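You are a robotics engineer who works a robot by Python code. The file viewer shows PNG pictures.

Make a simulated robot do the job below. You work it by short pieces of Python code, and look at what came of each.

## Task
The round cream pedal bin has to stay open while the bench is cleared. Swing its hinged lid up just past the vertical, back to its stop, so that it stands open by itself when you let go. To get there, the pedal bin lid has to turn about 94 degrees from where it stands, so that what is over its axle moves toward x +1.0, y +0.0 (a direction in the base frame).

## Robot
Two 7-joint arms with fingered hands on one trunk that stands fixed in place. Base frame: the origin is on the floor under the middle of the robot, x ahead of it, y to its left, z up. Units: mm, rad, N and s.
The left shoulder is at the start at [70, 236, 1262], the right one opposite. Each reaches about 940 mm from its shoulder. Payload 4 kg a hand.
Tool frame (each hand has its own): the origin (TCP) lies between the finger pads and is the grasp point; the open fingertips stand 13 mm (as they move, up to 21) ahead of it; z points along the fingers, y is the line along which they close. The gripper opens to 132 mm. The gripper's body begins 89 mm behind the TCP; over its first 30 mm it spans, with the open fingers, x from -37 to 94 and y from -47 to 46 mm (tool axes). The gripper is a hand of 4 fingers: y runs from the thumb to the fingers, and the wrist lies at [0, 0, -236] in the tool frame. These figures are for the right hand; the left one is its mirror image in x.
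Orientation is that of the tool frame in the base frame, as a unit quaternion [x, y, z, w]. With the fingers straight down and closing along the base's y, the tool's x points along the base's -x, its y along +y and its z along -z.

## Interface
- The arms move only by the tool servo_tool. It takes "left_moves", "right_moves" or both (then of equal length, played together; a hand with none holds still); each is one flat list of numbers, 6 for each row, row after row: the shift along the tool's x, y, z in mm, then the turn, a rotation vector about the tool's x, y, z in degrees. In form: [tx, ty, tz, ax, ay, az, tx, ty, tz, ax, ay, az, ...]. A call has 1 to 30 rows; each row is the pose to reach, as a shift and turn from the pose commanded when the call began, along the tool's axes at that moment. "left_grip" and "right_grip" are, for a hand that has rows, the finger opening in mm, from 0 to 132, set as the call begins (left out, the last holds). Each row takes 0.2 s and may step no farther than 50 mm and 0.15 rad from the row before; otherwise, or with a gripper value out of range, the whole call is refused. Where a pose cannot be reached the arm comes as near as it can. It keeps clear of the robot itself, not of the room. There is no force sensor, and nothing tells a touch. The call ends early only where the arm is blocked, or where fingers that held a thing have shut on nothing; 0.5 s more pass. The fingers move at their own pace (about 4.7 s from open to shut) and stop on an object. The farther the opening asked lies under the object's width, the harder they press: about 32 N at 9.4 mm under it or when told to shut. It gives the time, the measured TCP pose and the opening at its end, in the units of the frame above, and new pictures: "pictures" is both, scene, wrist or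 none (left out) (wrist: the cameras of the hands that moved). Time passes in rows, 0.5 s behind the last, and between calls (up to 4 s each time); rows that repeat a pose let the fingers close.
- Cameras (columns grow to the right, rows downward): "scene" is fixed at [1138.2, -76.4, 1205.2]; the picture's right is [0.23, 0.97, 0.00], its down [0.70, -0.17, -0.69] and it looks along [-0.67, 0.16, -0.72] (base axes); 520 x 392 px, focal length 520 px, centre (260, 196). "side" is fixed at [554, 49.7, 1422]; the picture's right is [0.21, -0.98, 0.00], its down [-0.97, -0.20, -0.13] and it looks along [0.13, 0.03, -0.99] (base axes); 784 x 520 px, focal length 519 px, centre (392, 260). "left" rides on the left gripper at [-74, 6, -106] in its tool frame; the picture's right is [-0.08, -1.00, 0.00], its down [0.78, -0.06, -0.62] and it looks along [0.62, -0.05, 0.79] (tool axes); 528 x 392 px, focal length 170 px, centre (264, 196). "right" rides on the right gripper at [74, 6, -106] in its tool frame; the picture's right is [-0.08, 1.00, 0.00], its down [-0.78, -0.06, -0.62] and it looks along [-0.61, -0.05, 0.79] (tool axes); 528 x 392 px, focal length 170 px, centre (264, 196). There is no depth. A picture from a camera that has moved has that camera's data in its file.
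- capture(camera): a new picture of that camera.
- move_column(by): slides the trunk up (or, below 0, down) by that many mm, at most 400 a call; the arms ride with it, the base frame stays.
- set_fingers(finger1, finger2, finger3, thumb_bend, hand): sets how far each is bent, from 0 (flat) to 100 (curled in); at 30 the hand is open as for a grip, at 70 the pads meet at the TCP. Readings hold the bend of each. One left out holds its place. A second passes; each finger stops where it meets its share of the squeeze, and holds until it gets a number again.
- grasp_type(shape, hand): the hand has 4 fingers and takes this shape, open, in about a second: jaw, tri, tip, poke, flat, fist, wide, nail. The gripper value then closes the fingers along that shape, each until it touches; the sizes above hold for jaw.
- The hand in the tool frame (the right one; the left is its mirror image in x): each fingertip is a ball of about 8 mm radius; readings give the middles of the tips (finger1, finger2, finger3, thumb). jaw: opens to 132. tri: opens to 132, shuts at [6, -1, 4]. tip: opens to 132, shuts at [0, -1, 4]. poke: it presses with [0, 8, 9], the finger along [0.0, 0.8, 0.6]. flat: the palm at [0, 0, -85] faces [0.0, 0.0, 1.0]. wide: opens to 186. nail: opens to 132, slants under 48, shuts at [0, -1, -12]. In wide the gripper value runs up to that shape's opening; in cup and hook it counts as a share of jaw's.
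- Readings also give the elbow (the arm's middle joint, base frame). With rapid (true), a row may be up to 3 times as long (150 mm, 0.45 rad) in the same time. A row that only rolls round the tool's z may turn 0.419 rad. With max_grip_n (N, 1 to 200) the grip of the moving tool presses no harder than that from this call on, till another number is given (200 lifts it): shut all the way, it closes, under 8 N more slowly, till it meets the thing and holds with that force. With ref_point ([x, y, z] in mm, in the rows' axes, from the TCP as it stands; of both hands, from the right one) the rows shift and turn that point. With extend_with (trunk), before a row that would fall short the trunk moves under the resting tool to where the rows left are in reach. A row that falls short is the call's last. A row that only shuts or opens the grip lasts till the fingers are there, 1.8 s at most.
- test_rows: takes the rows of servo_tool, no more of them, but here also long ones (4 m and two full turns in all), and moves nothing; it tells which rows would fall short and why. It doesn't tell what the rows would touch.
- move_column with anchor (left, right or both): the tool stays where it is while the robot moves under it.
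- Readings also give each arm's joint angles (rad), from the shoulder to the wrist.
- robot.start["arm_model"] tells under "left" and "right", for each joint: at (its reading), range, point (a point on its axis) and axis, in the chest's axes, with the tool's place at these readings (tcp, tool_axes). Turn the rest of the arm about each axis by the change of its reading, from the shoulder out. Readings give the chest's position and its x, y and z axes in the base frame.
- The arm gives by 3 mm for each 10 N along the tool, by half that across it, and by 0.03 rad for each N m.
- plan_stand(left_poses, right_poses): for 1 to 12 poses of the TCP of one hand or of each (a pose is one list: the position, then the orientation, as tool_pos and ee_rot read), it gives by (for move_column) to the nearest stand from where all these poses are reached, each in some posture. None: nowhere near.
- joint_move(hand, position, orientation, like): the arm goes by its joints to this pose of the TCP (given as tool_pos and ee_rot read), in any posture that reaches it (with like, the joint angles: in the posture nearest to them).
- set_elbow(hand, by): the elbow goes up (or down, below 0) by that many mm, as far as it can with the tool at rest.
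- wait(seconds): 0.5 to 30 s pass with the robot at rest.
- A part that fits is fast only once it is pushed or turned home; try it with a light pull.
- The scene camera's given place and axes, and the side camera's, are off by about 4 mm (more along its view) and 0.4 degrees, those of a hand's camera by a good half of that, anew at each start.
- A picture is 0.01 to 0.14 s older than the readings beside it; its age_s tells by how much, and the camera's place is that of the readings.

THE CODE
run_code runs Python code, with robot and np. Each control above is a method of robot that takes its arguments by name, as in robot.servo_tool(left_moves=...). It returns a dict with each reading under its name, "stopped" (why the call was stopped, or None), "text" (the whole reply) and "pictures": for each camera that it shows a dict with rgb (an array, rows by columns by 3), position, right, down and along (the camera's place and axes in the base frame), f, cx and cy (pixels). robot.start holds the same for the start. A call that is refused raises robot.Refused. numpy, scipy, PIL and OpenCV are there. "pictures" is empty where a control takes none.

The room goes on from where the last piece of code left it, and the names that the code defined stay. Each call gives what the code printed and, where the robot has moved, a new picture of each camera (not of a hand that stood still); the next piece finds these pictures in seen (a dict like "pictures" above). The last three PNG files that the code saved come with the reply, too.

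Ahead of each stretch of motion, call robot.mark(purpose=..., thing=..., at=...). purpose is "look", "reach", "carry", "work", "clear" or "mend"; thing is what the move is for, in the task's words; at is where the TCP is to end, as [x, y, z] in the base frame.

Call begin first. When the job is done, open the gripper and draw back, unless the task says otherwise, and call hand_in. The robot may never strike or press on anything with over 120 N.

Request:
begin()

```text
The code runs in /workdir/runs/start0.
time_s: 0.0
left_tool_pos: [524.4, 268.5, 807.1]
left_ee_rot: [0.0, 1.0, 0.002, 0.0]
left_finger_gap: 131.8
left_shape: jaw
left_bend: [30.0, 30.0, 30.0, 30.0]
left_fingertips: [[-22.4, 73.7, 4.6], [-0.1, 73.1, 4.9], [22.7, 74.0, 5.4], [0.8, -75.3, 4.0]]
left_joint angles: [0.237, 0.098, -0.047, 1.742, 0.265, -1.986, 1.349]
left_elbow: [177.5, 269.5, 930.1]
right_tool_pos: [394.1, -117.2, 755.5]
right_ee_rot: [0.0, 1.0, -0.001, -0.001]
right_finger_gap: 131.8
right_shape: jaw
right_bend: [30.0, 30.0, 30.0, 30.0]
right_fingertips: [[22.8, 74.3, 5.0], [0.3, 74.2, 4.6], [-22.4, 74.4, 4.6], [0.1, -74.5, 4.9]]
right_joint angles: [1.035, 0.552, -1.538, 1.881, -1.463, -0.51, 1.293]
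right_elbow: [340.9, -389.2, 1103.0]
trunk travel left (down, up): [-741.0, 199.0]
chest position: [3.6, 0.7, 1262.2]
chest axes: [[1.0, -0.0002, -0.0032], [0.0002, 1.0, 0.0], [0.0032, 0.0, 1.0]]
at 0 s; pictures: scene, right, left, side
```

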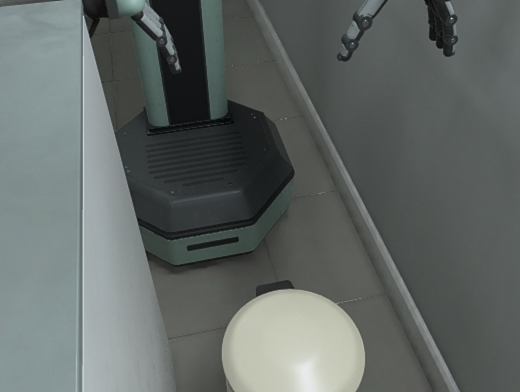

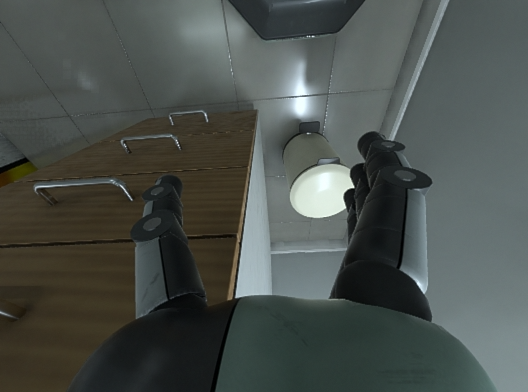

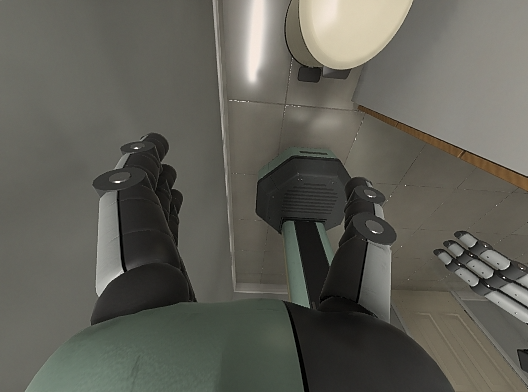

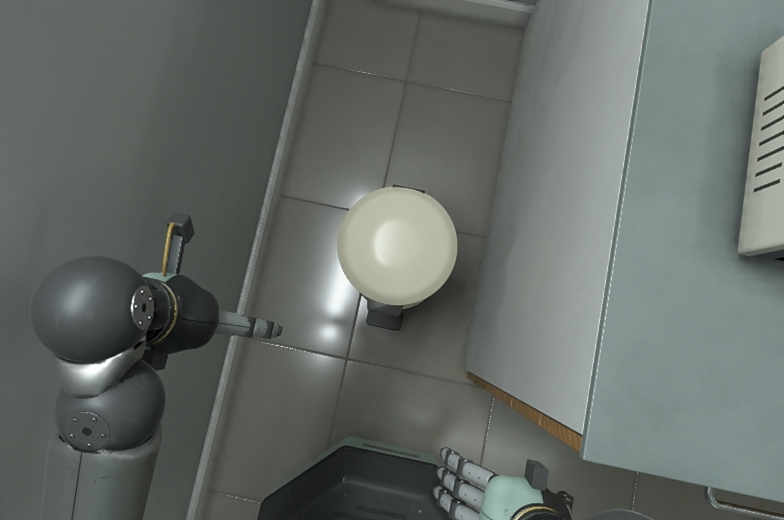

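```python
from PIL import Image
import json
S=robot.start
print(S.keys())
for k,p in S['pictures'].items():
    print(k,{a:(b if a!='rgb' else b.shape) for a,b in p.items()})
print(json.dumps(S['arm_model'],default=str))
def crop(p,box,sc,name):
    im=Image.fromarray(p['rgb']).crop(box); im=im.resize((im.width*sc,im.height*sc),Image.BICUBIC); im.save(name)
P0=S['pictures']
crop(P0['side'],(320,170,480,340),6,'a.png')
crop(P0['right'],(270,110,370,230),8,'b.png')
crop(P0['left'],(270,0,430,100),6,'c.png')
```

```text
dict_keys(['stopped', 'text', 'time_s', 'left_tool_pos', 'left_ee_rot', 'left_finger_gap', 'left_shape', 'left_bend', 'left_fingertips', 'left_joint angles', 'left_elbow', 'right_tool_pos', 'right_ee_rot', 'right_finger_gap', 'right_shape', 'right_bend', 'right_fingertips', 'right_joint angles', 'right_elbow', 'trunk travel left (down, up)', 'chest position', 'chest axes', 'pictures', 'arm_model'])
scene {'position': array([1138.2,  -76.4, 1205.2]), 'right': array([0.2288, 0.9735, 0.    ]), 'down': array([ 0.7037, -0.1654, -0.691 ]), 'along': array([-0.6727,  0.1581, -0.7228]), 'f': 519.6, 'cx': 260.0, 'cy': 196.0, 'age_s': 0.035, 'rgb': (392, 520, 3)}
right {'position': array([ 320.7, -110. ,  861.2]), 'right': array([ 7.830e-02,  9.969e-01, -1.000e-04]), 'down': array([ 0.7863, -0.0617,  0.6147]), 'along': array([ 0.6128, -0.0482, -0.7888]), 'f': 169.5, 'cx': 264.0, 'cy': 196.0, 'age_s': 0.03, 'rgb': (392, 528, 3)}
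left {'position': array([597.3, 275.4, 913.3]), 'right': array([ 7.520e-02, -9.971e-01, -2.000e-04]), 'down': array([-0.7853, -0.0594,  0.6164]), 'along': array([-0.6146, -0.0463, -0.7875]), 'f': 169.5, 'cx': 264.0, 'cy': 196.0, 'age_s': 0.028, 'rgb': (392, 528, 3)}
side {'position': array([ 554. ,   49.7, 1422. ]), 'right': array([ 0.2054, -0.9787,  0.    ]), 'down': array([-0.9703, -0.2037, -0.1302]), 'along': array([ 0.1274,  0.0267, -0.9915]), 'f': 518.9, 'cx': 392.0, 'cy': 260.0, 'age_s': 0.034, 'rgb': (520, 784, 3)}
{"left": {"at": [0.23736, 0.09756, -0.04712, 1.74201, 0.26529, -1.98653, 1.35001], "range": [[-1.15192, 2.96706], [-0.40143, 2.56563], [-2.56563, 2.56563], [0.03491, 2.51327], [-1.46608, 1.46608], [-2.00713, 2.00713], [-3.00197, 3.00197]], "point": [[66.0, 162.2, 0.5], [66.0, 235.5, 0.5], [90.7, 245.6, -100.2], [178.9, 267.9, -327.9], [448.2, 253.0, -246.0], [518.1, 268.7, -213.9], [518.4, 268.7, -268.9]], "axis": [[0.0, -1.0, 0.0], [0.9712, 0.0, 0.2383], [-0.2371, -0.0974, 0.9666], [-0.0225, -0.9941, -0.1057], [-0.3991, -0.088, 0.9127], [0.2186, -0.9758, 0.0015], [-0.0056, 0.0003, 1.0]], "slides": [false, false, false, false, false, false, false], "tcp": [519.4, 268.7, -450.2], "tool_axes": [[-1.0, 0.0004, -0.0056], [0.0004, 1.0, -0.0003], [0.0056, -0.0003, -1.0]]}, "right": {"at": [1.03498, 0.55205, -1.53729, 1.88094, -1.46206, -0.51033, 1.29346], "range": [[-1.15192, 2.96706], [-0.40143, 2.56563], [-2.56563, 2.56563], [0.03491, 2.51327], [-1.46608, 1.46608], [-2.00713, 2.00713], [-3.00197, 3.00197]], "point": [[66.0, -162.3, 0.5], [66.0, -235.5, 0.5], [142.4, -290.2, -44.6], [335.5, -391.0, -157.2], [424.2, -126.6, -198.7], [387.6, -116.1, -267.4], [387.9, -116.1, -322.4]], "axis": [[0.0, -1.0, 0.0], [-0.5079, 0.0, -0.8614], [0.7335, -0.5244, -0.4325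], [0.4925, -0.0285, 0.8699], [0.8415, -0.2396, -0.4843], [0.2743, 0.9616, 0.0009], [0.0049, -0.0005, -1.0]], "slides": [false, false, false, false, false, false, false], "tcp": [388.8, -116.2, -503.7], "tool_axes": [[-1.0, 0.0006, -0.0049], [0.0006, 1.0, -0.0005], [0.0049, -0.0005, -1.0]]}}
at 0 s; pictures: a.png, b.png, c.png
```

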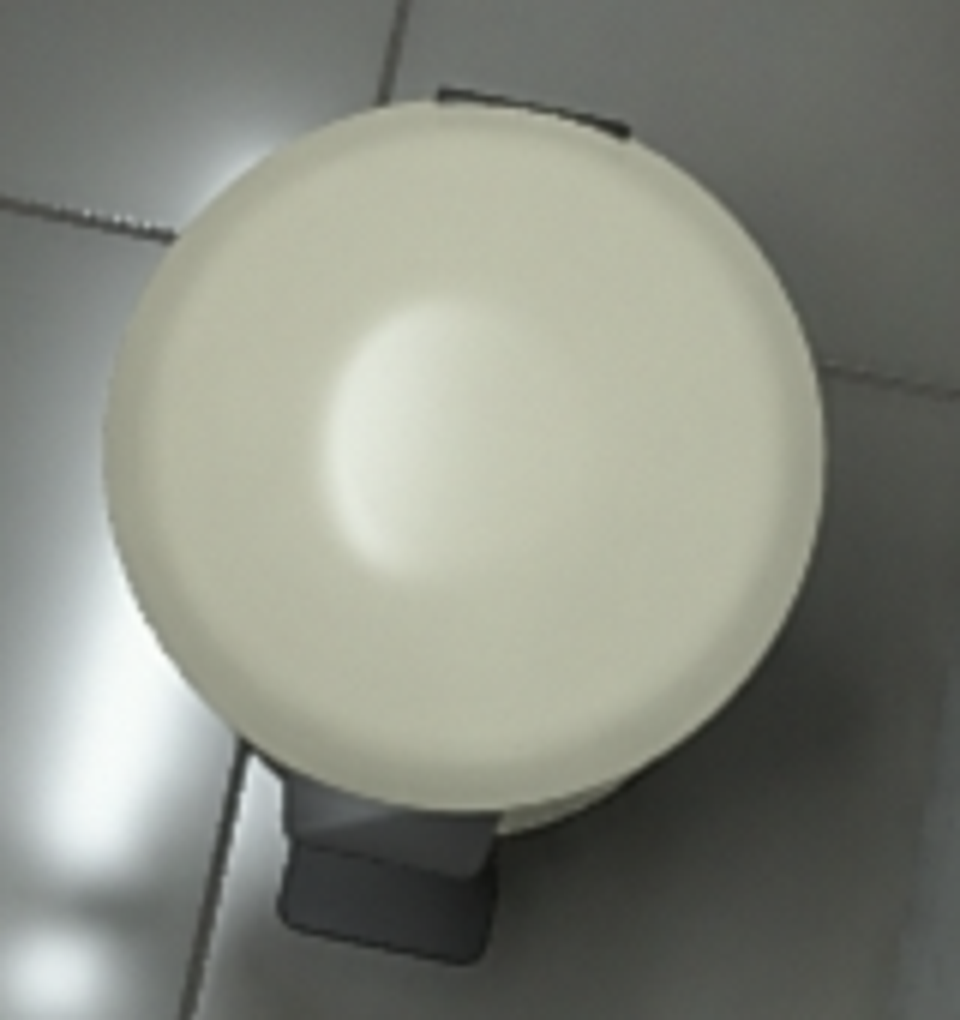

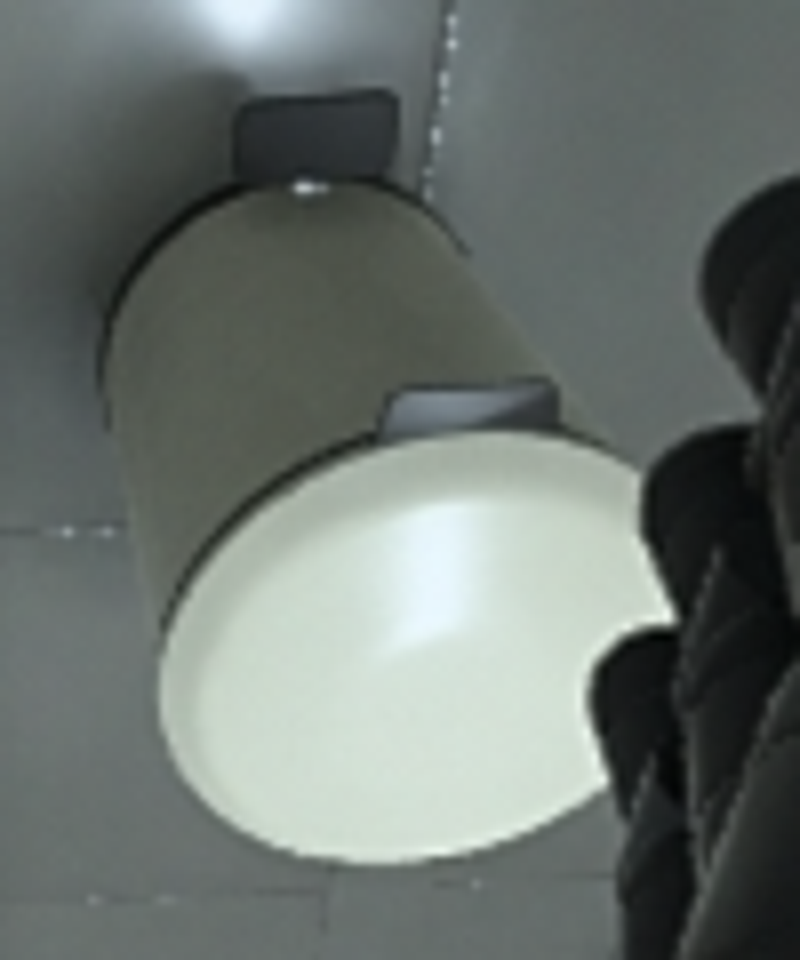

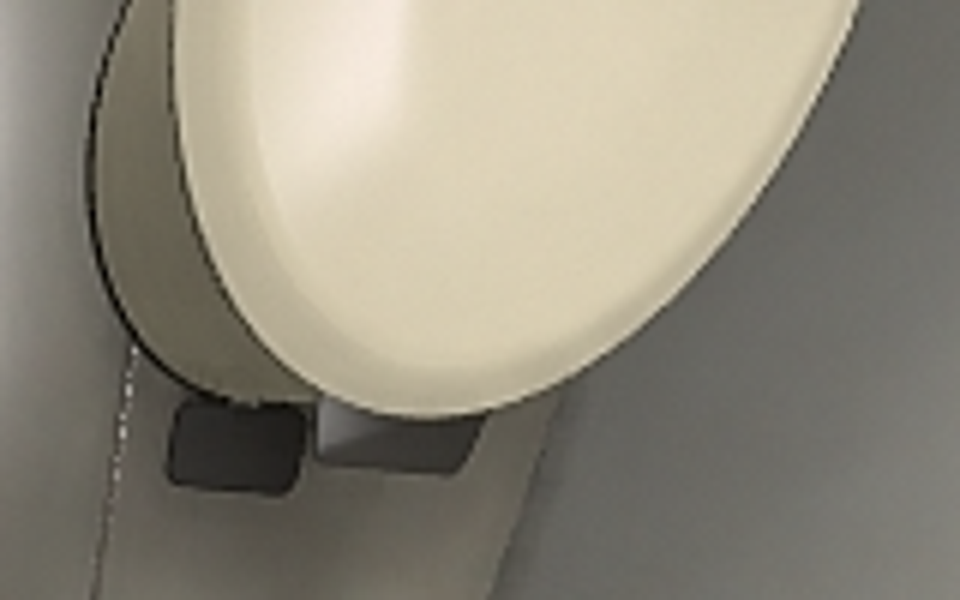

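```python
import cv2
from scipy.optimize import least_squares
from scipy.spatial.transform import Rotation as R
def ray(p,u,v):
    d=p['along']+p['right']*(u-p['cx'])/p['f']+p['down']*(v-p['cy'])/p['f']; return np.array(p['position']),d/np.linalg.norm(d)
def proj(p,X):
    d=np.array(X)-p['position']; z=d@p['along']; return np.stack([p['cx']+p['f']*(d@p['right'])/z,p['cy']+p['f']*(d@p['down'])/z],-1)
def tri(obs):
    A=np.zeros((3,3));b=np.zeros(3)
    for p,u,v in obs:
        o,d=ray(p,u,v);M=np.eye(3)-np.outer(d,d);A+=M;b+=M@o
    X=np.linalg.solve(A,b)
    X=least_squares(lambda X:np.concatenate([proj(p,X)-[u,v] for p,u,v in obs]),X).x
    return X.round(1),[(proj(p,X)-[u,v]).round(1) for p,u,v in obs]
def atz(p,u,v,z):
    o,d=ray(p,u,v);return o+d*(z-o[2])/d[2]
sd,sc,rc,lc=P0['side'],P0['scene'],P0['right'],P0['left']
print('tab +y',tri([(sd,320+288/6,170+840/6),(rc,270+558/8,110+377/8),(lc,270+316/6,467/6),(sc,291,280.5)]))
print('tab -y',tri([(sd,320+485/6,170+883/6),(rc,270+390/8,110+387/8),(lc,270+463/6,478/6),(sc,256,286)]))
crop(sc,(210,265,380,392),6,'a.png')
crop(sd,(440,330,700,520),4,'b.png')
crop(sc,(0,0,260,200),4,'c.png')
```

```text
tab +y (array([579.4, 112.8, 349.8]), [array([-3.5, -0.4]), array([-1.2,  0.5]), array([ 0.3, -0.5]), array([-2.4,  0. ])])
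tab -y (array([578.7,  43.6, 351.9]), [array([-3.5, -0.3]), array([-1.5,  0.9]), array([0.7, 0.4]), array([-1.7,  0.4])])
at 0 s; pictures: a.png, b.png, c.png
```

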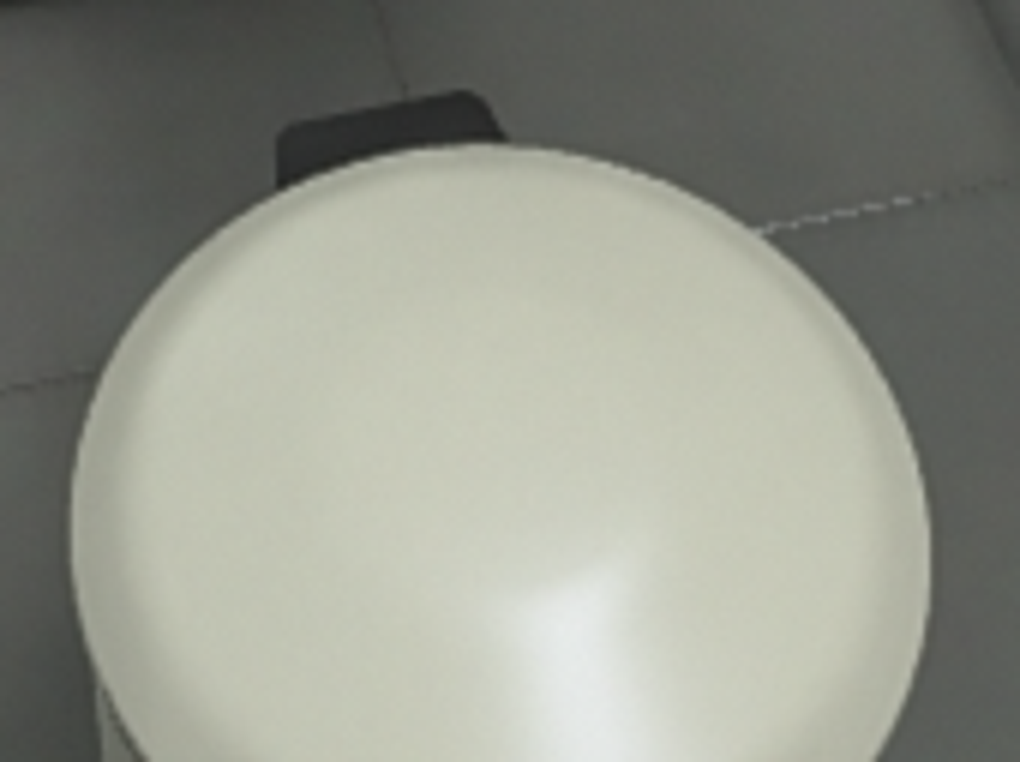

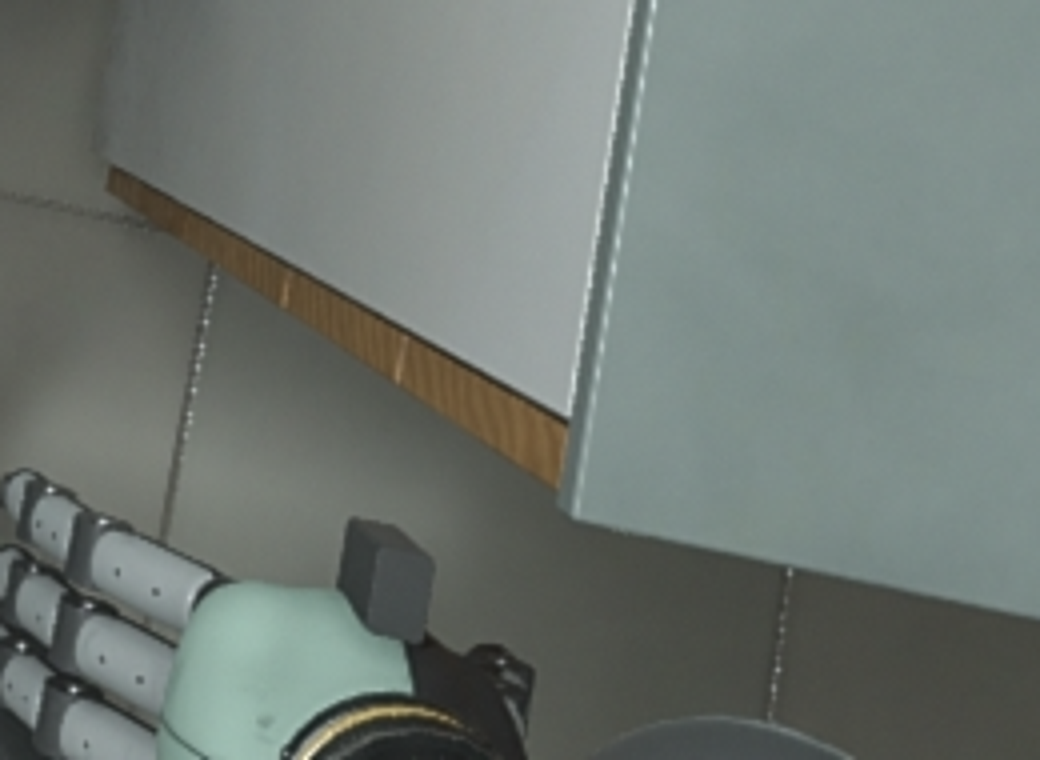

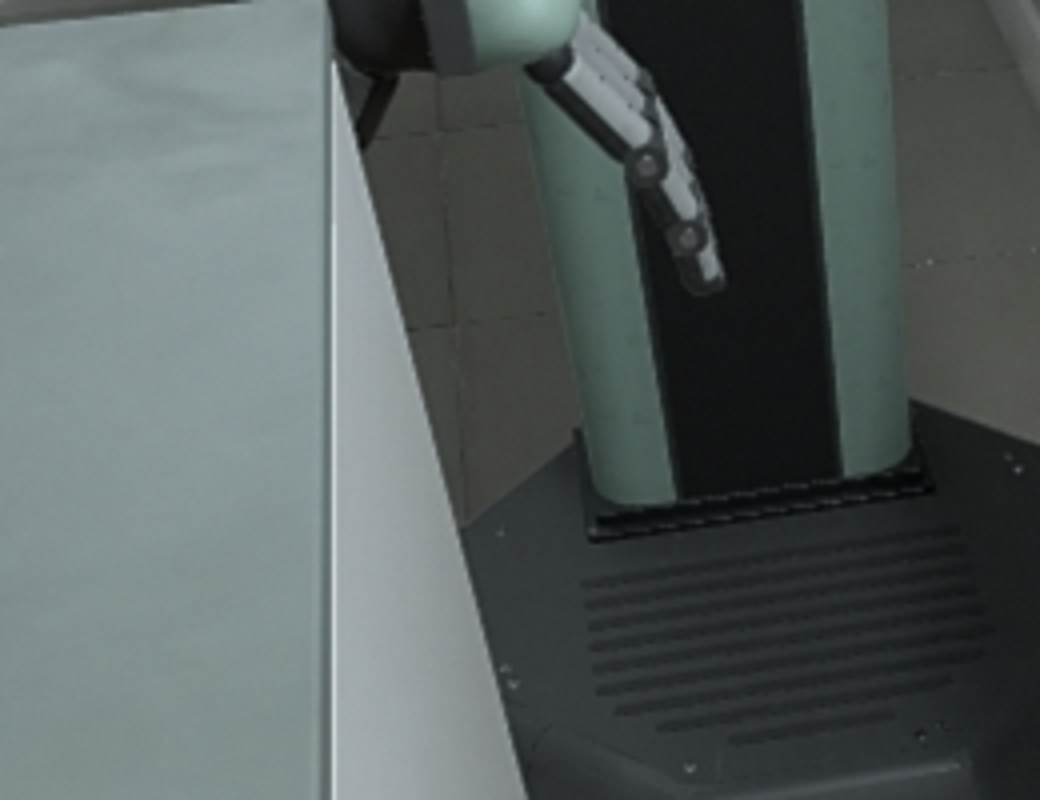

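```python
def lidcontour(p,seed,thr):
    g=p['rgb'].astype(float)
    big=cv2.resize(p['rgb'],None,fx=4,fy=4,interpolation=cv2.INTER_CUBIC).astype(float)
    m=((big[...,1]>thr)).astype(np.uint8)
    n,l=cv2.connectedComponents(m)
    mm=(l==l[int(seed[1]*4),int(seed[0]*4)]).astype(np.uint8)
    c=max(cv2.findContours(mm,cv2.RETR_EXTERNAL,cv2.CHAIN_APPROX_NONE)[0],key=len)[:,0,:]
    return (c+0.5)/4
rim={'side':np.array([(105,450),(825,450),(470,102),(450,810),(175,238),(245,735),(632,140),(720,703),(300,138),(770,268),(135,595),(792,600)])/6+[320,170],
'scene':np.array([(72,520),(930,560),(480,143),(280,188),(750,232),(100,375),(878,760),(140,760),(172,265),(880,385)])/6+[210,265],
'right':np.array([(160,680),(385,865),(500,431),(380,445),(640,470),(255,512),(600,785),(230,820),(185,595)])/8+[270,110],
'left':np.array([(175,50),(205,240),(320,392),(420,417),(560,375),(720,245),(858,5)])/6+[270,0]}
pts={'tabL':{'side':(320+286/6,170+838/6),'right':(270+558/8,110+377/8),'left':(270+316/6,467/6),'scene':(210+476/6,265+86/6)},
'tabR':{'side':(320+485/6,170+883/6),'right':(270+390/8,110+387/8),'left':(270+463/6,478/6),'scene':(210+276/6,265+126/6)},
'pedL':{'side':(320+274/6,170+922/6),'right':(270+400/8,110+88/8),'left':(270+163/6,487/6)},
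'pedR':{'side':(320+485/6,170+968/6),'right':(270+235/8,110+98/8),'left':(270+296/6,498/6)}}
names=list(P0.keys())
def adj(p,e):
    r=R.from_rotvec(e[3:]);q=dict(p);q['position']=p['position']+e[:3]
    for k in('right','down','along'):q[k]=r.apply(p[k])
    return q
def res(x):
    cx,cy,cz,r=x[:4];X=x[4:16].reshape(4,3);E=x[16:].reshape(4,6);out=[]
    for i,n in enumerate(names):
        p=adj(P0[n],E[i]);s=1 if n in('side','scene') else .6
        out+=list(E[i,:3]/(3*s))+list(E[i,3:]/(np.radians(.3)*s))
        th=np.linspace(0,2*np.pi,2000);C=proj(p,np.stack([cx+r*np.cos(th),cy+r*np.sin(th),0*th+cz],1))
        for u in rim[n]:
            j=np.argmin(((C[:-1]-u)**2).sum(1));t=C[j+1]-C[j];t/=np.linalg.norm(t);d=u-C[j];out.append((d[0]*t[1]-d[1]*t[0])/.5)
        for j,k in enumerate(pts):
            if n in pts[k]: out+=list((proj(p,X[j])-pts[k][n])/.5)
    return np.array(out)
x0=np.r_[725,78,355,122,579,112,350,579,43,350,540,120,20,540,30,20,np.zeros(24)]
f=least_squares(res,x0,x_scale=np.r_[np.ones(16),np.tile([1,1,1,.001,.001,.001],4)]);x=f.x
print(x[:4],x[4:16].reshape(4,3),f.cost);print(x[16:].reshape(4,6).round(4))
print(np.sqrt(np.diag(np.linalg.inv(f.jac.T@f.jac)))[:16].round(1))
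EC={n:x[16:].reshape(4,6)[i] for i,n in enumerate(names)}
A={n:adj(P0[n],EC[n]) for n in names}
for z in(340,350,360):print('hinge',atz(A['side'],320+438/6,170+88/6,z),atz(A['side'],320+630/6,170+126/6,z))
print('counter corner',tri([(A['side'],440+575/4,330+518/4),(A['scene'],81,-1)]))
print('wall skirting',atz(A['side'],282,195,0),atz(A['side'],212,490,0),atz(A['scene'],335,190,0))
print('back wall',atz(A['side'],420,12,0),atz(A['side'],525,30,0))
print('cab',atz(A['side'],485,235,0))
print('base front',tri([(A['side'],346,437),(A['scene'],249,226)]))
```

```text
[725.23039441  80.65727756 350.98617827 125.98185053] [[579.18220215 113.80843072 349.47736845]
 [579.04076385  45.37387219 348.88481399]
 [549.4061631  129.07389765  31.58236518]
 [548.70290038  33.20150064  32.56708715]] 19.41453906855428
[[-2.1257e+00  5.7020e-01 -3.0227e+00  2.7000e-03 -3.2000e-03  5.5000e-03]
 [ 9.1400e-01 -1.0846e+00 -6.1110e-01 -1.9000e-03 -7.0000e-04 -9.0000e-04]
 [-2.3740e-01  4.2900e-02  1.5940e-01  6.0000e-04 -9.0000e-04 -1.3000e-03]
 [ 2.4630e-01  2.3232e+00  4.2774e+00  4.4000e-03  1.1000e-03 -3.5000e-03]]
[1.9 1.8 3.8 0.5 1.8 1.9 4.1 1.8 1.8 4.  2.3 2.4 9.2 2.3 2.4 9.1]
hinge [853.2881247  116.53291376 340.        ] [853.38708442  46.36677788 340.        ]
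hinge [850.53522019 115.93905313 350.        ] [850.63326891  46.41884928 350.        ]
hinge [847.78231568 115.34519251 360.        ] [847.8794534   46.47092068 360.        ]
counter corner (array([ 466.7, -154.8,  896.4]), [array([-0.4, -0.1]), array([-0.5, -0.1])])
wall skirting [854.67111057 437.47017394   0.        ] [ 44.83984204 435.78205506   0.        ] [ 49.60984516 425.88188592   0.        ]
back wall [1.47697912e+03 1.64430518e+02 2.27373675e-13] [1482.57531739 -149.08404088    0.        ]
cab [ 857.08703216 -143.61827557    0.        ]
base front (array([283. , 104. , 172.8]), [array([3.1, 1.4]), array([ 3.8, -0. ])])
at 0 s; pictures: none, as the robot has not moved
```

```python
def pose(s,h): return np.array(s[h+'_tool_pos']),R.from_quat(s[h+'_ee_rot'])
pL,RL=pose(S,'left')
def toolplane(p,u,v,pT,RT,xx):
    o,d=ray(p,u,v);o=RT.inv().apply(o-pT);d=RT.inv().apply(d);return (o+d*(xx-o[0])/d[0]).round(1)
for u,v in[(373,226),(366,192)]:print('thumb',toolplane(lc,u,v,pL,RL,-10))
for u,v in[(119,177),(139,146)]:print('finger',toolplane(lc,u,v,pL,RL,-33))
crop(sc,(320,0,480,80),6,'a.png')
crop(sd,(20,200,300,520),3,'b.png')
AM=S['arm_model']
def fk(h,q,chest):
    m=AM[h];Rr=R.identity();t=np.zeros(3);P=[]
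    for i in range(7):
        p=np.array(m['point'][i]);a=np.array(m['axis'][i]);P.append(Rr.apply(p)+t)
        r=R.from_rotvec(a/np.linalg.norm(a)*(q[i]-m['at'][i]));t=Rr.apply(p-r.apply(p))+t;Rr=Rr*r
    return Rr.apply(m['tcp'])+t+chest,Rr*R.from_matrix(np.array(m['tool_axes']).T),np.array(P)+chest
def ori(phi,yaw=0,up=True):
    f=np.radians(phi);z=np.array([np.cos(f),0,-np.sin(f)]);y=np.array([np.sin(f),0,np.cos(f)])*(1 if up else -1)
    return R.from_euler('z',yaw,degrees=True)*R.from_matrix(np.stack([np.cross(y,z),y,z],1))
TH=np.array([0,-75.5,4.])
H=np.array([848,80,345.])
def lidpt(p0,th): return H+R.from_euler('y',th,degrees=True).apply(np.array(p0)-H)
for phi in(0,10,20,30):
    ps=[]
    for th in(0,30,60,94):
        r=ori(phi,-10);ps.append(list(lidpt([588,80,335],th)-r.apply(TH))+list(r.as_quat()))
    print(phi,robot.plan_stand(left_poses=ps)['text'])
```

```text
thumb [-10.  -55.2 -45.9]
thumb [-10.  -66.7 -14.9]
finger [-33.   62.  -48.1]
finger [-33.   71.3 -17.7]
0 by: -500.0
10 by: -500.0
20 by: -400.0
30 by: -400.0
at 0 s; pictures: scene, side, a.png, b.png
```

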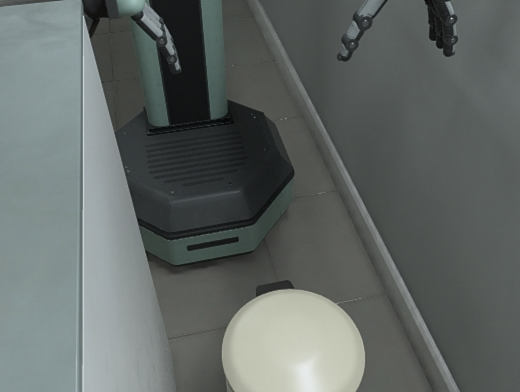

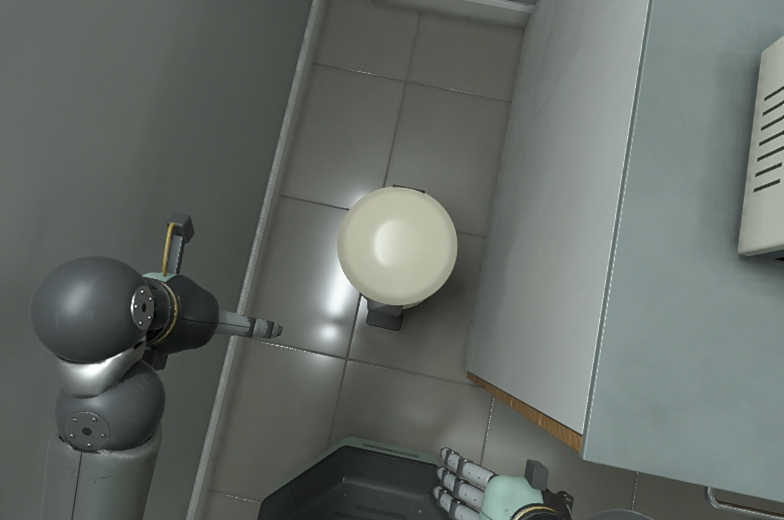

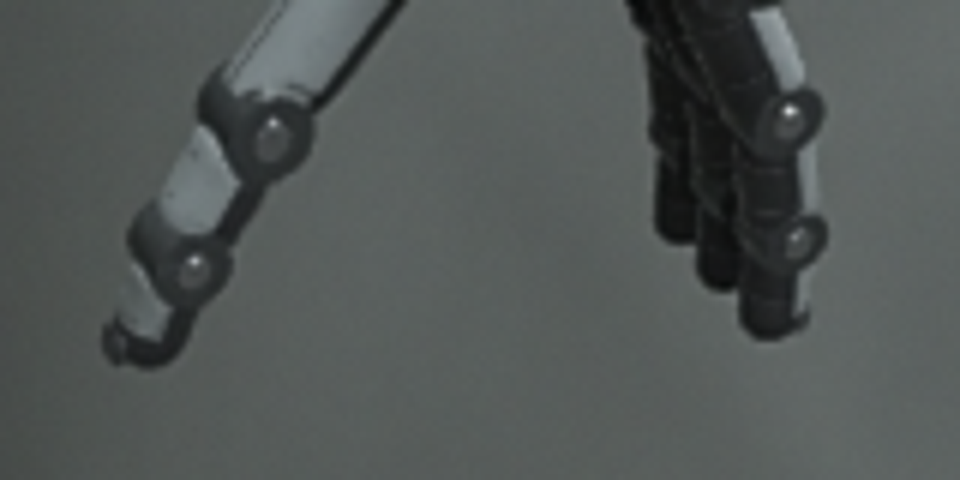

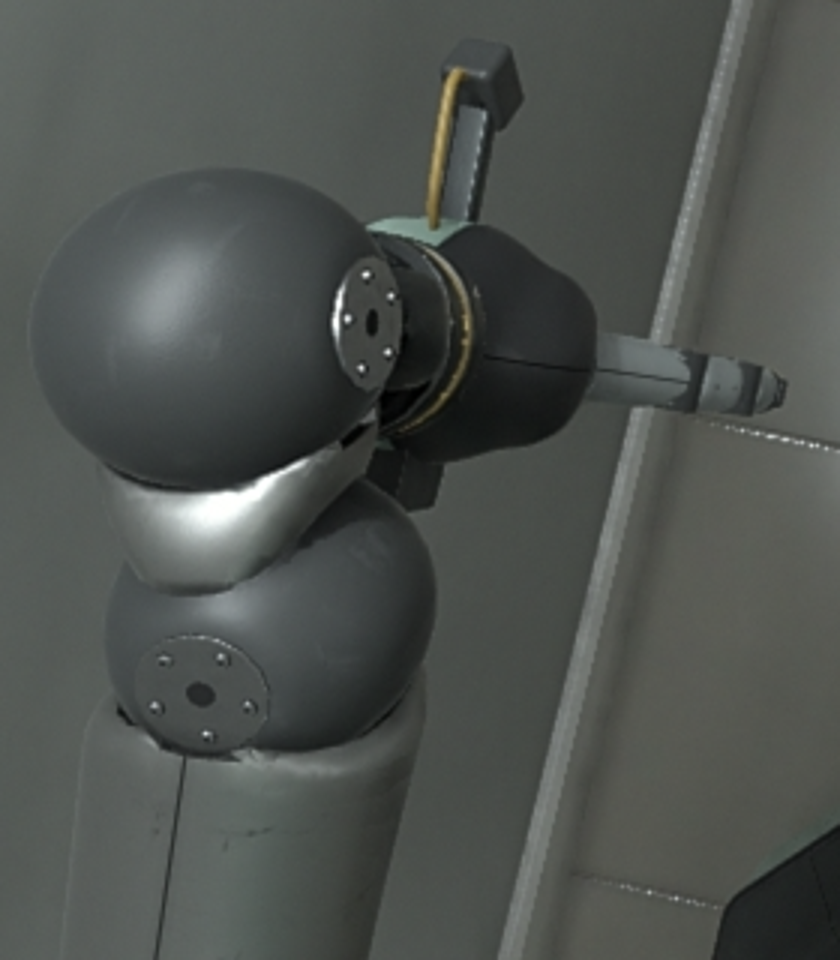

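```python
def rows_from(p0,r0,poses):
    out=[]
    for p,r in poses:
        out+=list(r0.inv().apply(np.array(p)-p0))+list(np.degrees((r0.inv()*r).as_rotvec()))
    return [float(v) for v in out]
def interp(p0,r0,p1,r1,n):
    rv=(r0.inv()*r1).as_rotvec();out=[]
    for i in range(1,n+1):
        t=i/n;s=t*t*(3-2*t)*0.7+0.3*t
        out.append((p0+(np.array(p1)-p0)*s,r0*R.from_rotvec(rv*s)))
    return out
pR,RR=pose(S,'right')
R1=ori(22,-12)
TH1=np.array([0,-40,11.])
pre=np.array([540,88,335.])-R1.apply(TH1);print(pre,np.degrees((RL.inv()*R1).magnitude()))
n=20
Lr=rows_from(pL,RL,interp(pL,RL,pre+[0,0,400],R1,n))
Rr=rows_from(pR,RR,interp(pR,RR,pR+[-65,0,0],RR,n))
t=robot.test_rows(left_moves=Lr,right_moves=Rr);print(t['text'])
def ik(h,q0,p,r,chest):
    m=AM[h];lo,hi=np.array(m['range']).T
    def f(q):
        a,b,_=fk(h,q,chest);return np.r_[a-p,300*(r.inv()*b).as_rotvec(),5*(q-q0)]
    s=least_squares(f,np.clip(q0,lo+1e-4,hi-1e-4),bounds=(lo,hi));return s.x,np.linalg.norm(s.fun[:6])
ch=np.array([5,0,1258.])
for h,ps in(('left',interp(pL,RL,pre+[0,0,400],R1,n)),('right',interp(pR,RR,pR+[-65,0,0],RR,5))):
    q=np.array(S[h+'_joint angles'])
    for i,(p,r) in enumerate(ps):
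        q,e=ik(h,q,p,r,ch);P=fk(h,q,ch)[2]
        if i%4==3 or i==len(ps)-1:print(h,q.round(2),round(e,1),P[3].round(),P[4].round())
```

```text
[544.68067233  87.00509238 376.20802671] 117.00880774455324
every row is in reach
left fingertips at the last pose, as now bent (base frame): [[571.0, 58.0, 846.0], [575.0, 81.0, 845.0], [580.0, 103.0, 845.0], [520.0, 92.0, 707.0]]
right fingertips at the last pose, as now bent (base frame): [[305.0, -42.0, 751.0], [328.0, -42.0, 751.0], [351.0, -42.0, 751.0], [328.0, -191.0, 752.0]]
left [ 0.16  0.15 -0.19  1.84  0.2  -1.85  1.36] 0.0 [157. 283. 924.] [ 421.  223. 1003.]
left [ 0.11  0.4  -0.54  1.96  0.13 -1.57  1.46] 0.0 [136. 355. 937.] [365. 197. 981.]
left [ 0.7   0.73 -1.6   1.96  0.49 -1.32  1.62] 0.3 [ 252.  445. 1046.] [326. 192. 946.]
left [ 1.01  0.53 -2.29  1.81  1.15 -1.12  1.21] 0.1 [ 326.  390. 1077.] [293. 189. 881.]
left [ 1.02  0.46 -2.41  1.71  1.25 -0.95  1.05] 0.0 [ 332.  371. 1071.] [289. 198. 852.]
right [ 1.04  0.57 -1.63  2.05 -1.47 -0.55  1.46] 0.0 [ 337. -397. 1101.] [ 379. -121. 1059.]
right [ 1.04  0.57 -1.64  2.07 -1.47 -0.56  1.49] 0.0 [ 337. -397. 1100.] [ 371. -120. 1058.]
at 0 s; pictures: scene, side
```

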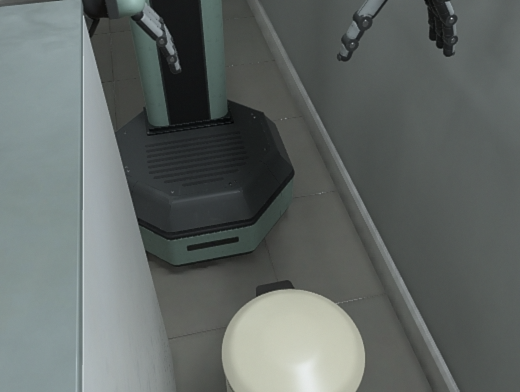

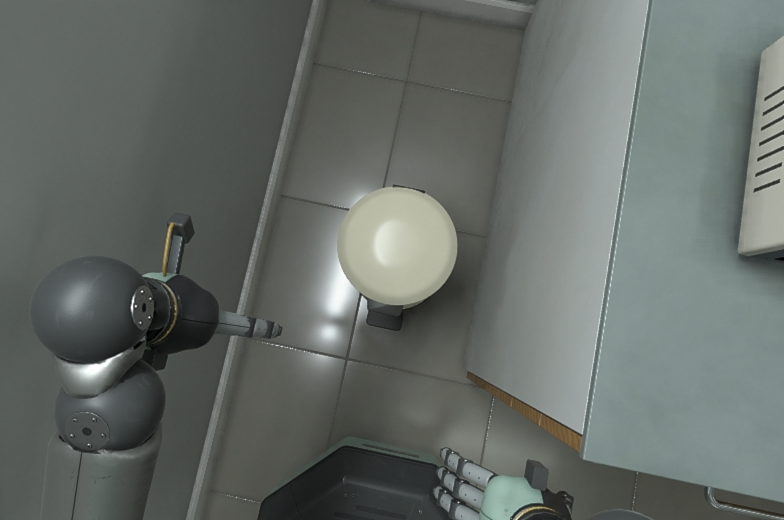

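```python
def ik_el(h,q0,p,r,chest,ey):
    m=AM[h];lo,hi=np.array(m['range']).T
    def f(q):
        a,b,P=fk(h,q,chest);return np.r_[a-p,300*(r.inv()*b).as_rotvec(),0.3*(P[3][1]-ey),0.1*(q-q0)]
    s=least_squares(f,np.clip(q0,lo+1e-4,hi-1e-4),bounds=(lo,hi));return s.x,np.linalg.norm(s.fun[:6])
qS=np.array(S['left_joint angles'])
for ey in(240,270,300):
    q,e=ik_el('left',np.array([0,0.1,-.4,1.5,0,0,0.]),pre+[0,0,400],R1,ch,ey);print(ey,q.round(2),round(e,2),fk('left',q,ch)[2][3].round())
qT,e=ik_el('left',np.array([0,0.1,-.4,1.5,0,0,0.]),pre+[0,0,400],R1,ch,260)
for s in np.linspace(0,1,6):
    a,b,P=fk('left',qS+(qT-qS)*s,ch);print(a.round(),P[3].round(),P[5].round())
q=qT.copy();ch2=ch-[0,0,400]
for th in range(0,95,4):
    q,e=ik('left',q,lidpt([588,80,335],th)-R1.apply(TH1),R1,ch2)
    if th%12==8:print(th,q.round(2),round(e,1),fk('left',q,ch2)[2][3].round())
```

```text
240 [-0.32  0.04 -0.33  1.82  0.14 -0.31 -0.06] 0.0 [ -8. 240. 919.]
270 [-0.28  0.14 -0.43  1.82  0.23 -0.33  0.02] 0.0 [  4. 270. 918.]
300 [-0.23  0.23 -0.54  1.81  0.33 -0.34  0.1 ] 0.0 [ 20. 300. 920.]
[524. 269. 808.] [184. 268. 930.] [ 523.  269. 1044.]
[552. 257. 771.] [148. 266. 920.] [ 496.  241. 1000.]
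[571. 229. 749.] [111. 265. 913.] [463. 213. 959.]
[579. 189. 743.] [ 74. 263. 911.] [424. 186. 922.]
[570. 139. 753.] [ 37. 262. 912.] [379. 159. 890.]
[545.  87. 776.] [ -1. 260. 918.] [330. 133. 865.]
8 [-0.17  0.07 -0.39  1.81  0.19 -0.44 -0.01] 0.0 [ 43. 248. 511.]
20 [-0.13  0.06 -0.38  1.92  0.19 -0.59 -0.03] 0.0 [ 55. 245. 510.]
32 [-0.05  0.04 -0.37  1.98  0.19 -0.73 -0.05] 0.0 [ 85. 238. 510.]
44 [ 0.08  0.01 -0.34  1.97  0.17 -0.85 -0.04] 0.0 [128. 229. 514.]
56 [ 0.21 -0.03 -0.3   1.9   0.11 -0.93 -0.02] 0.0 [175. 217. 526.]
68 [ 0.36 -0.06 -0.25  1.77  0.05 -0.95  0.  ] 0.0 [223. 205. 546.]
80 [ 0.51 -0.09 -0.2   1.59  0.   -0.92  0.01] 0.0 [267. 197. 573.]
92 [ 0.66 -0.11 -0.16  1.35 -0.03 -0.84  0.02] 0.0 [308. 192. 606.]
at 0 s; pictures: none, as the robot has not moved
```

```python
qT,e=ik_el('left',np.array([0,0.1,-.4,1.5,0,0,0.]),pre+[0,0,400],R1,ch,275)
robot.mark(purpose='reach',thing='pedal bin lid',at=[float(v) for v in pre])
a,b,_=fk('left',qS+(qT-qS)*0.2,ch)
n=6
o=robot.servo_tool(left_moves=rows_from(pL,RL,interp(pL,RL,a,b,n)),right_moves=rows_from(pR,RR,interp(pR,RR,pR+[-65,0,0],RR,n)),left_grip=70)
print(o['stopped'],o['left_elbow'],o['right_elbow'])
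if not o['stopped']:
    o=robot.joint_move(hand='left',position=[float(v) for v in pre+[0,0,400]],orientation=[float(v) for v in R1.as_quat()],like=[float(v) for v in qT])
print(o['text'])
print(fk('right',np.array(o['right_joint angles']),np.array(o['chest position']))[2].round())
```

```text
None [140.5, 263.0, 922.7] [357.8, -388.7, 1136.5]
time_s: 4.8
left_tool_pos: [545.3, 87.0, 775.2]
left_ee_rot: [0.644, 0.52, 0.353, 0.436]
left_finger_gap: 69.9
left_shape: jaw
left_bend: [49.0, 49.0, 49.0, 49.0]
left_fingertips: [[-23.2, 42.8, 5.4], [-0.3, 42.9, 5.4], [23.2, 43.3, 5.3], [0.0, -44.7, 4.2]]
left_joint angles: [-0.274, 0.148, -0.443, 1.81, 0.244, -0.312, 0.031]
left_elbow: [3.5, 272.5, 921.4]
right_tool_pos: [327.6, -116.6, 755.1]
right_ee_rot: [0.001, 1.0, -0.001, -0.001]
right_finger_gap: 131.8
right_shape: jaw
right_bend: [30.0, 30.0, 30.0, 30.0]
right_fingertips: [[22.8, 74.3, 5.0], [0.3, 74.2, 4.6], [-22.4, 74.4, 4.6], [0.1, -74.5, 4.9]]
right_joint angles: [1.194, 0.543, -1.843, 2.086, -1.314, -0.51, 1.524]
right_elbow: [358.5, -387.8, 1141.8]
trunk travel left (down, up): [-741.0, 199.0]
chest position: [3.5, 0.2, 1260.9]
chest axes: [[1.0, 0.0, -0.0023], [0.0, 1.0, 0.0002], [0.0023, -0.0002, 1.0]]
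[[  70. -162. 1261.]
 [  70. -235. 1261.]
 [ 153. -289. 1229.]
 [ 358. -389. 1139.]
 [ 364. -118. 1062.]
 [ 326. -116.  993.]
 [ 326. -116.  938.]]
at 5 s; pictures: scene, right, left, side
```

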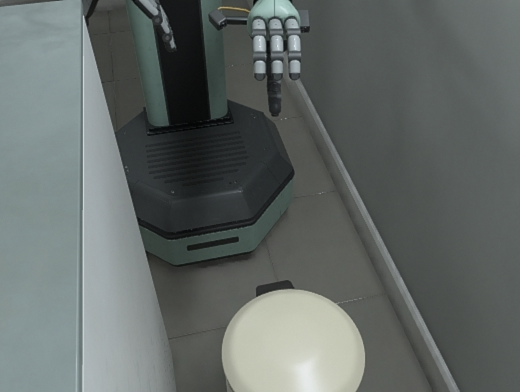

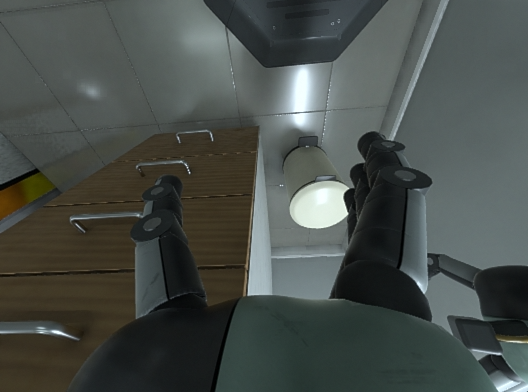

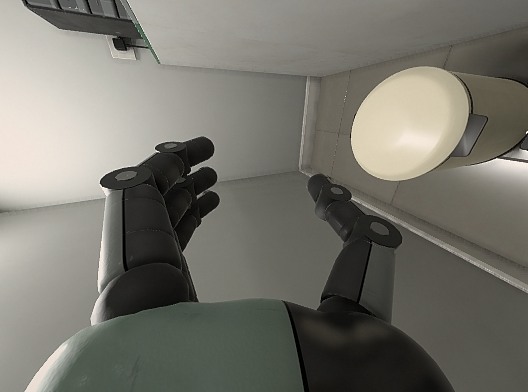

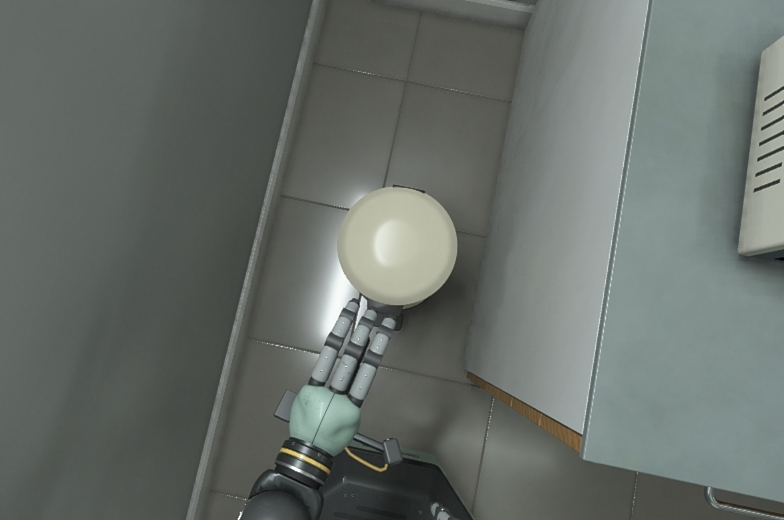

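```python
P1=dict(seen)
print('handle',tri([(adj(P1['side'],EC['side']),709,487),(P1['right'],78,338)]),tri([(adj(P1['side'],EC['side']),720,508),(P1['right'],50,327)]))
TH1=np.array([0,-44.7,4.2])
for dz in(240,280,320):
    q=np.array(o['left_joint angles']);ch2=ch-[0,0,dz]
    for s in np.linspace(0,1,10): q,e=ik('left',q,pre+[0,0,(400-dz)*(1-s)],R1,ch2)
    for th in range(0,97,4):
        q,e=ik('left',q,lidpt([588,80,335],th)-R1.apply(TH1),R1,ch2)
        if th%24==0:print(dz,th,q.round(2),round(e,1),fk('left',q,ch2)[2][3].round())
crop(P1['left'],(340,50,528,200),5,'a.png')
print(proj(P1['left'],np.array([[579.2,113.8,349.3],[579,45.4,349.3]])))
```

```text
handle (array([ 457.7, -322.4,  815.1]), [array([-5.1, -6. ]), array([-6.2, -0.9])]) (array([ 438.3, -340. ,  810.4]), [array([-5.2, -7.2]), array([-6.3, -1.3])])
240 0 [ 0.03  0.01 -0.43  1.02  0.19  0.13  0.13] 0.0 [111. 226. 672.]
240 24 [-0.05  0.07 -0.42  1.46  0.19 -0.21  0.09] 0.0 [ 83. 249. 670.]
240 48 [ 0.08  0.07 -0.39  1.57  0.14 -0.45  0.09] 0.0 [128. 247. 675.]
240 72 [ 0.33  0.02 -0.34  1.4   0.06 -0.54  0.13] 0.0 [214. 232. 700.]
240 96 [ 0.69 -0.05 -0.29  0.88 -0.01 -0.37  0.16] 0.0 [316. 209. 771.]
280 0 [-0.03  0.05 -0.43  1.23  0.2  -0.01  0.11] 0.0 [ 89. 239. 630.]
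280 24 [-0.07  0.09 -0.42  1.6   0.19 -0.32  0.07] 0.0 [ 75. 254. 630.]
280 48 [ 0.08  0.07 -0.38  1.68  0.14 -0.56  0.08] 0.0 [129. 248. 635.]
280 72 [ 0.35  0.01 -0.32  1.49  0.05 -0.64  0.12] 0.0 [218. 231. 662.]
280 96 [ 0.68 -0.05 -0.27  1.   -0.03 -0.49  0.15] 0.0 [314. 211. 730.]
320 0 [-0.08  0.07 -0.43  1.4   0.2  -0.13  0.09] 0.0 [ 73. 247. 590.]
320 24 [-0.08  0.1  -0.42  1.72  0.2  -0.43  0.05] 0.0 [ 72. 256. 590.]
320 48 [ 0.09  0.06 -0.38  1.78  0.14 -0.67  0.06] 0.0 [134. 246. 596.]
320 72 [ 0.37  0.   -0.3   1.57  0.03 -0.74  0.11] 0.0 [225. 227. 626.]
320 96 [ 0.69 -0.06 -0.24  1.09 -0.04 -0.59  0.13] 0.0 [317. 209. 692.]
[[470.28458089 156.88964235]
 [492.84988126 116.0933824 ]]
at 5 s; pictures: a.png
```

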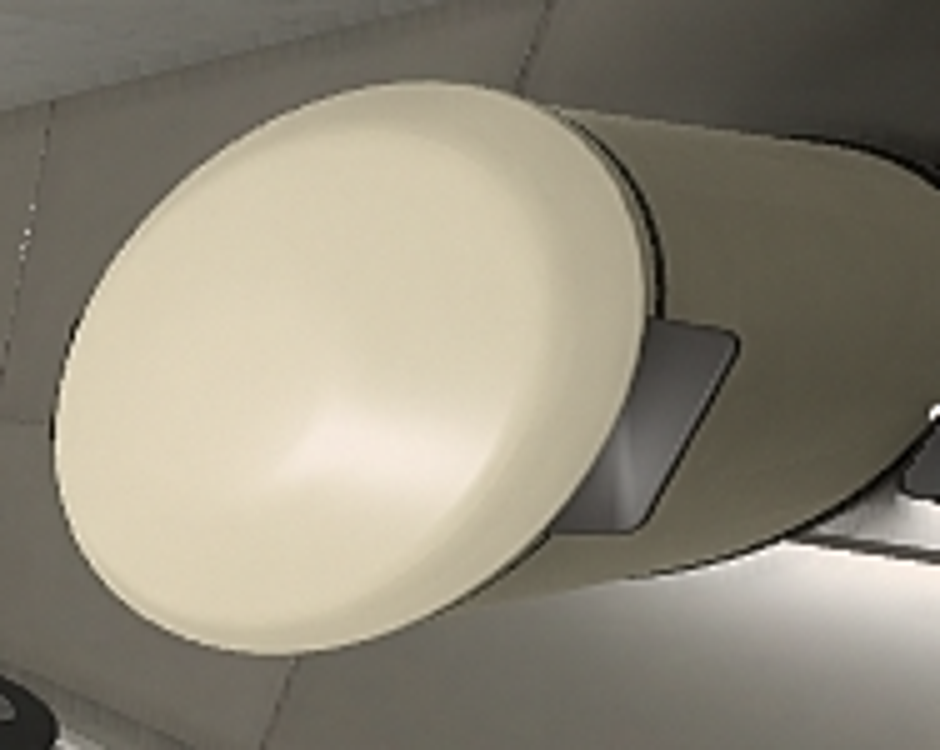

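```python
pre=np.array([548,85,338.])-R1.apply(TH1)
robot.mark(purpose='reach',thing='pedal bin lid',at=[float(v) for v in pre])
o=robot.move_column(by=-260)
print(o['stopped'],o['left_tool_pos'],o['right_elbow'])
if not o['stopped']:
    p,r=pose(o,'left')
    o=robot.servo_tool(left_moves=rows_from(p,r,interp(p,r,pre,R1,6)))
print(o['text'])
def thumb(o):
    p,r=pose(o,'left');return (p+r.apply(o['left_fingertips'][3])).round(1)
print(thumb(o))
```

```text
None [544.7, 86.8, 515.3] [360.7, -391.5, 877.2]
time_s: 10.2
left_tool_pos: [560.5, 84.3, 381.4]
left_ee_rot: [0.646, 0.523, 0.351, 0.432]
left_finger_gap: 69.9
left_shape: jaw
left_bend: [49.0, 49.0, 49.0, 49.0]
left_fingertips: [[-23.2, 42.8, 5.4], [-0.3, 42.9, 5.4], [23.2, 43.3, 5.3], [0.0, -44.7, 4.2]]
left_joint angles: [-0.115, 0.065, -0.436, 1.255, 0.209, 0.047, 0.108]
left_elbow: [57.6, 246.8, 651.8]
right_tool_pos: [327.5, -114.8, 495.3]
right_ee_rot: [0.0, 1.0, -0.001, -0.001]
right_finger_gap: 131.8
right_shape: jaw
right_bend: [30.0, 30.0, 30.0, 30.0]
right_fingertips: [[22.8, 74.3, 5.0], [0.3, 74.2, 4.6], [-22.4, 74.4, 4.6], [0.1, -74.5, 4.9]]
right_joint angles: [1.197, 0.541, -1.847, 2.087, -1.312, -0.508, 1.524]
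right_elbow: [360.7, -391.5, 877.2]
left joints allow a turn about the tool's z of: [4.538, -1.222]
trunk travel left (down, up): [-481.0, 459.0]
chest position: [1.8, -1.0, 1002.4]
chest axes: [[1.0, 0.0, -0.0025], [0.0, 1.0, 0.0004], [0.0025, -0.0004, 1.0]]
[547.7  87.1 338.5]
at 10 s; pictures: scene, right, left, side
```

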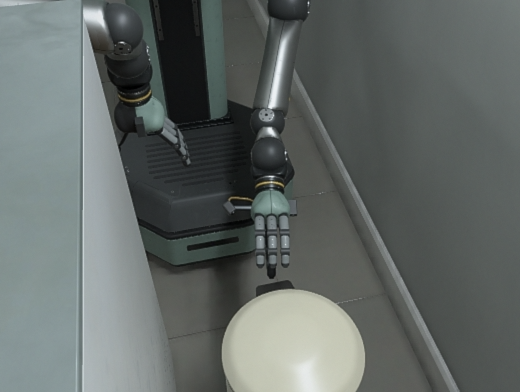

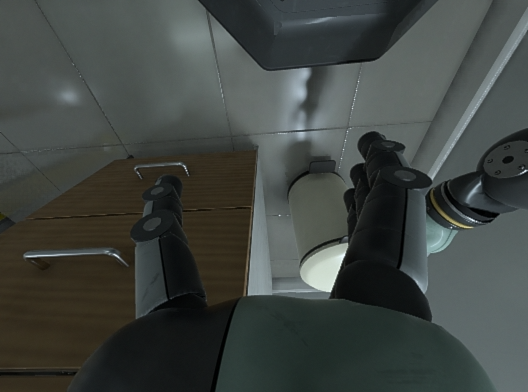

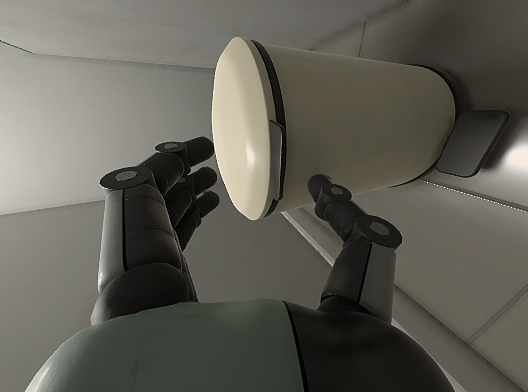

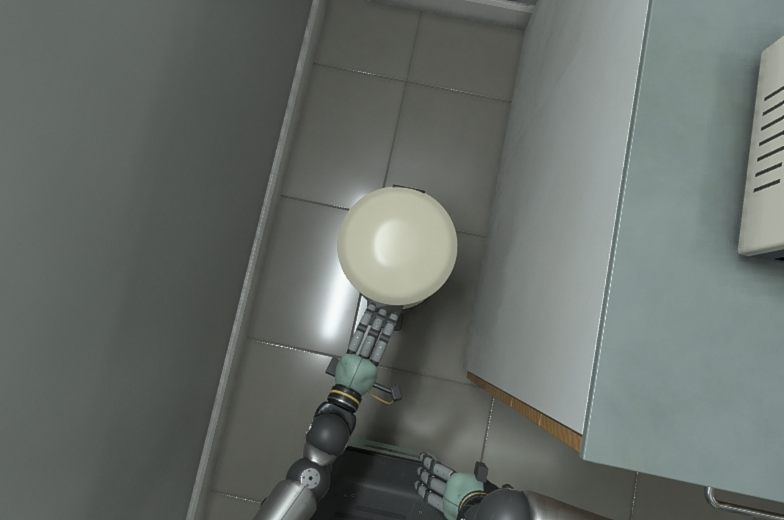

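```python
P2=dict(seen)
im=P2['left']['rgb'];g=(255*(im/255.)**0.6).astype(np.uint8)
crop({'rgb':g},(200,25,350,230),5,'a.png')
crop({'rgb':g},(255,110,305,210),10,'b.png')
crop(P2['scene'],(235,235,315,305),10,'c.png')
print(proj(P2['left'],np.array([[579.2,113.8,349.3],[579,45.4,349.3],thumb(o)])),P2['left']['position'])
print(proj(A['scene'],thumb(o)))
```

```text
[[285.8105292  202.37962046]
 [290.53939845 129.48734471]
 [318.88122622 188.25972979]] [450.5  31.  426.8]
[272.17032402 272.16204969]
at 10 s; pictures: a.png, b.png, c.png
```

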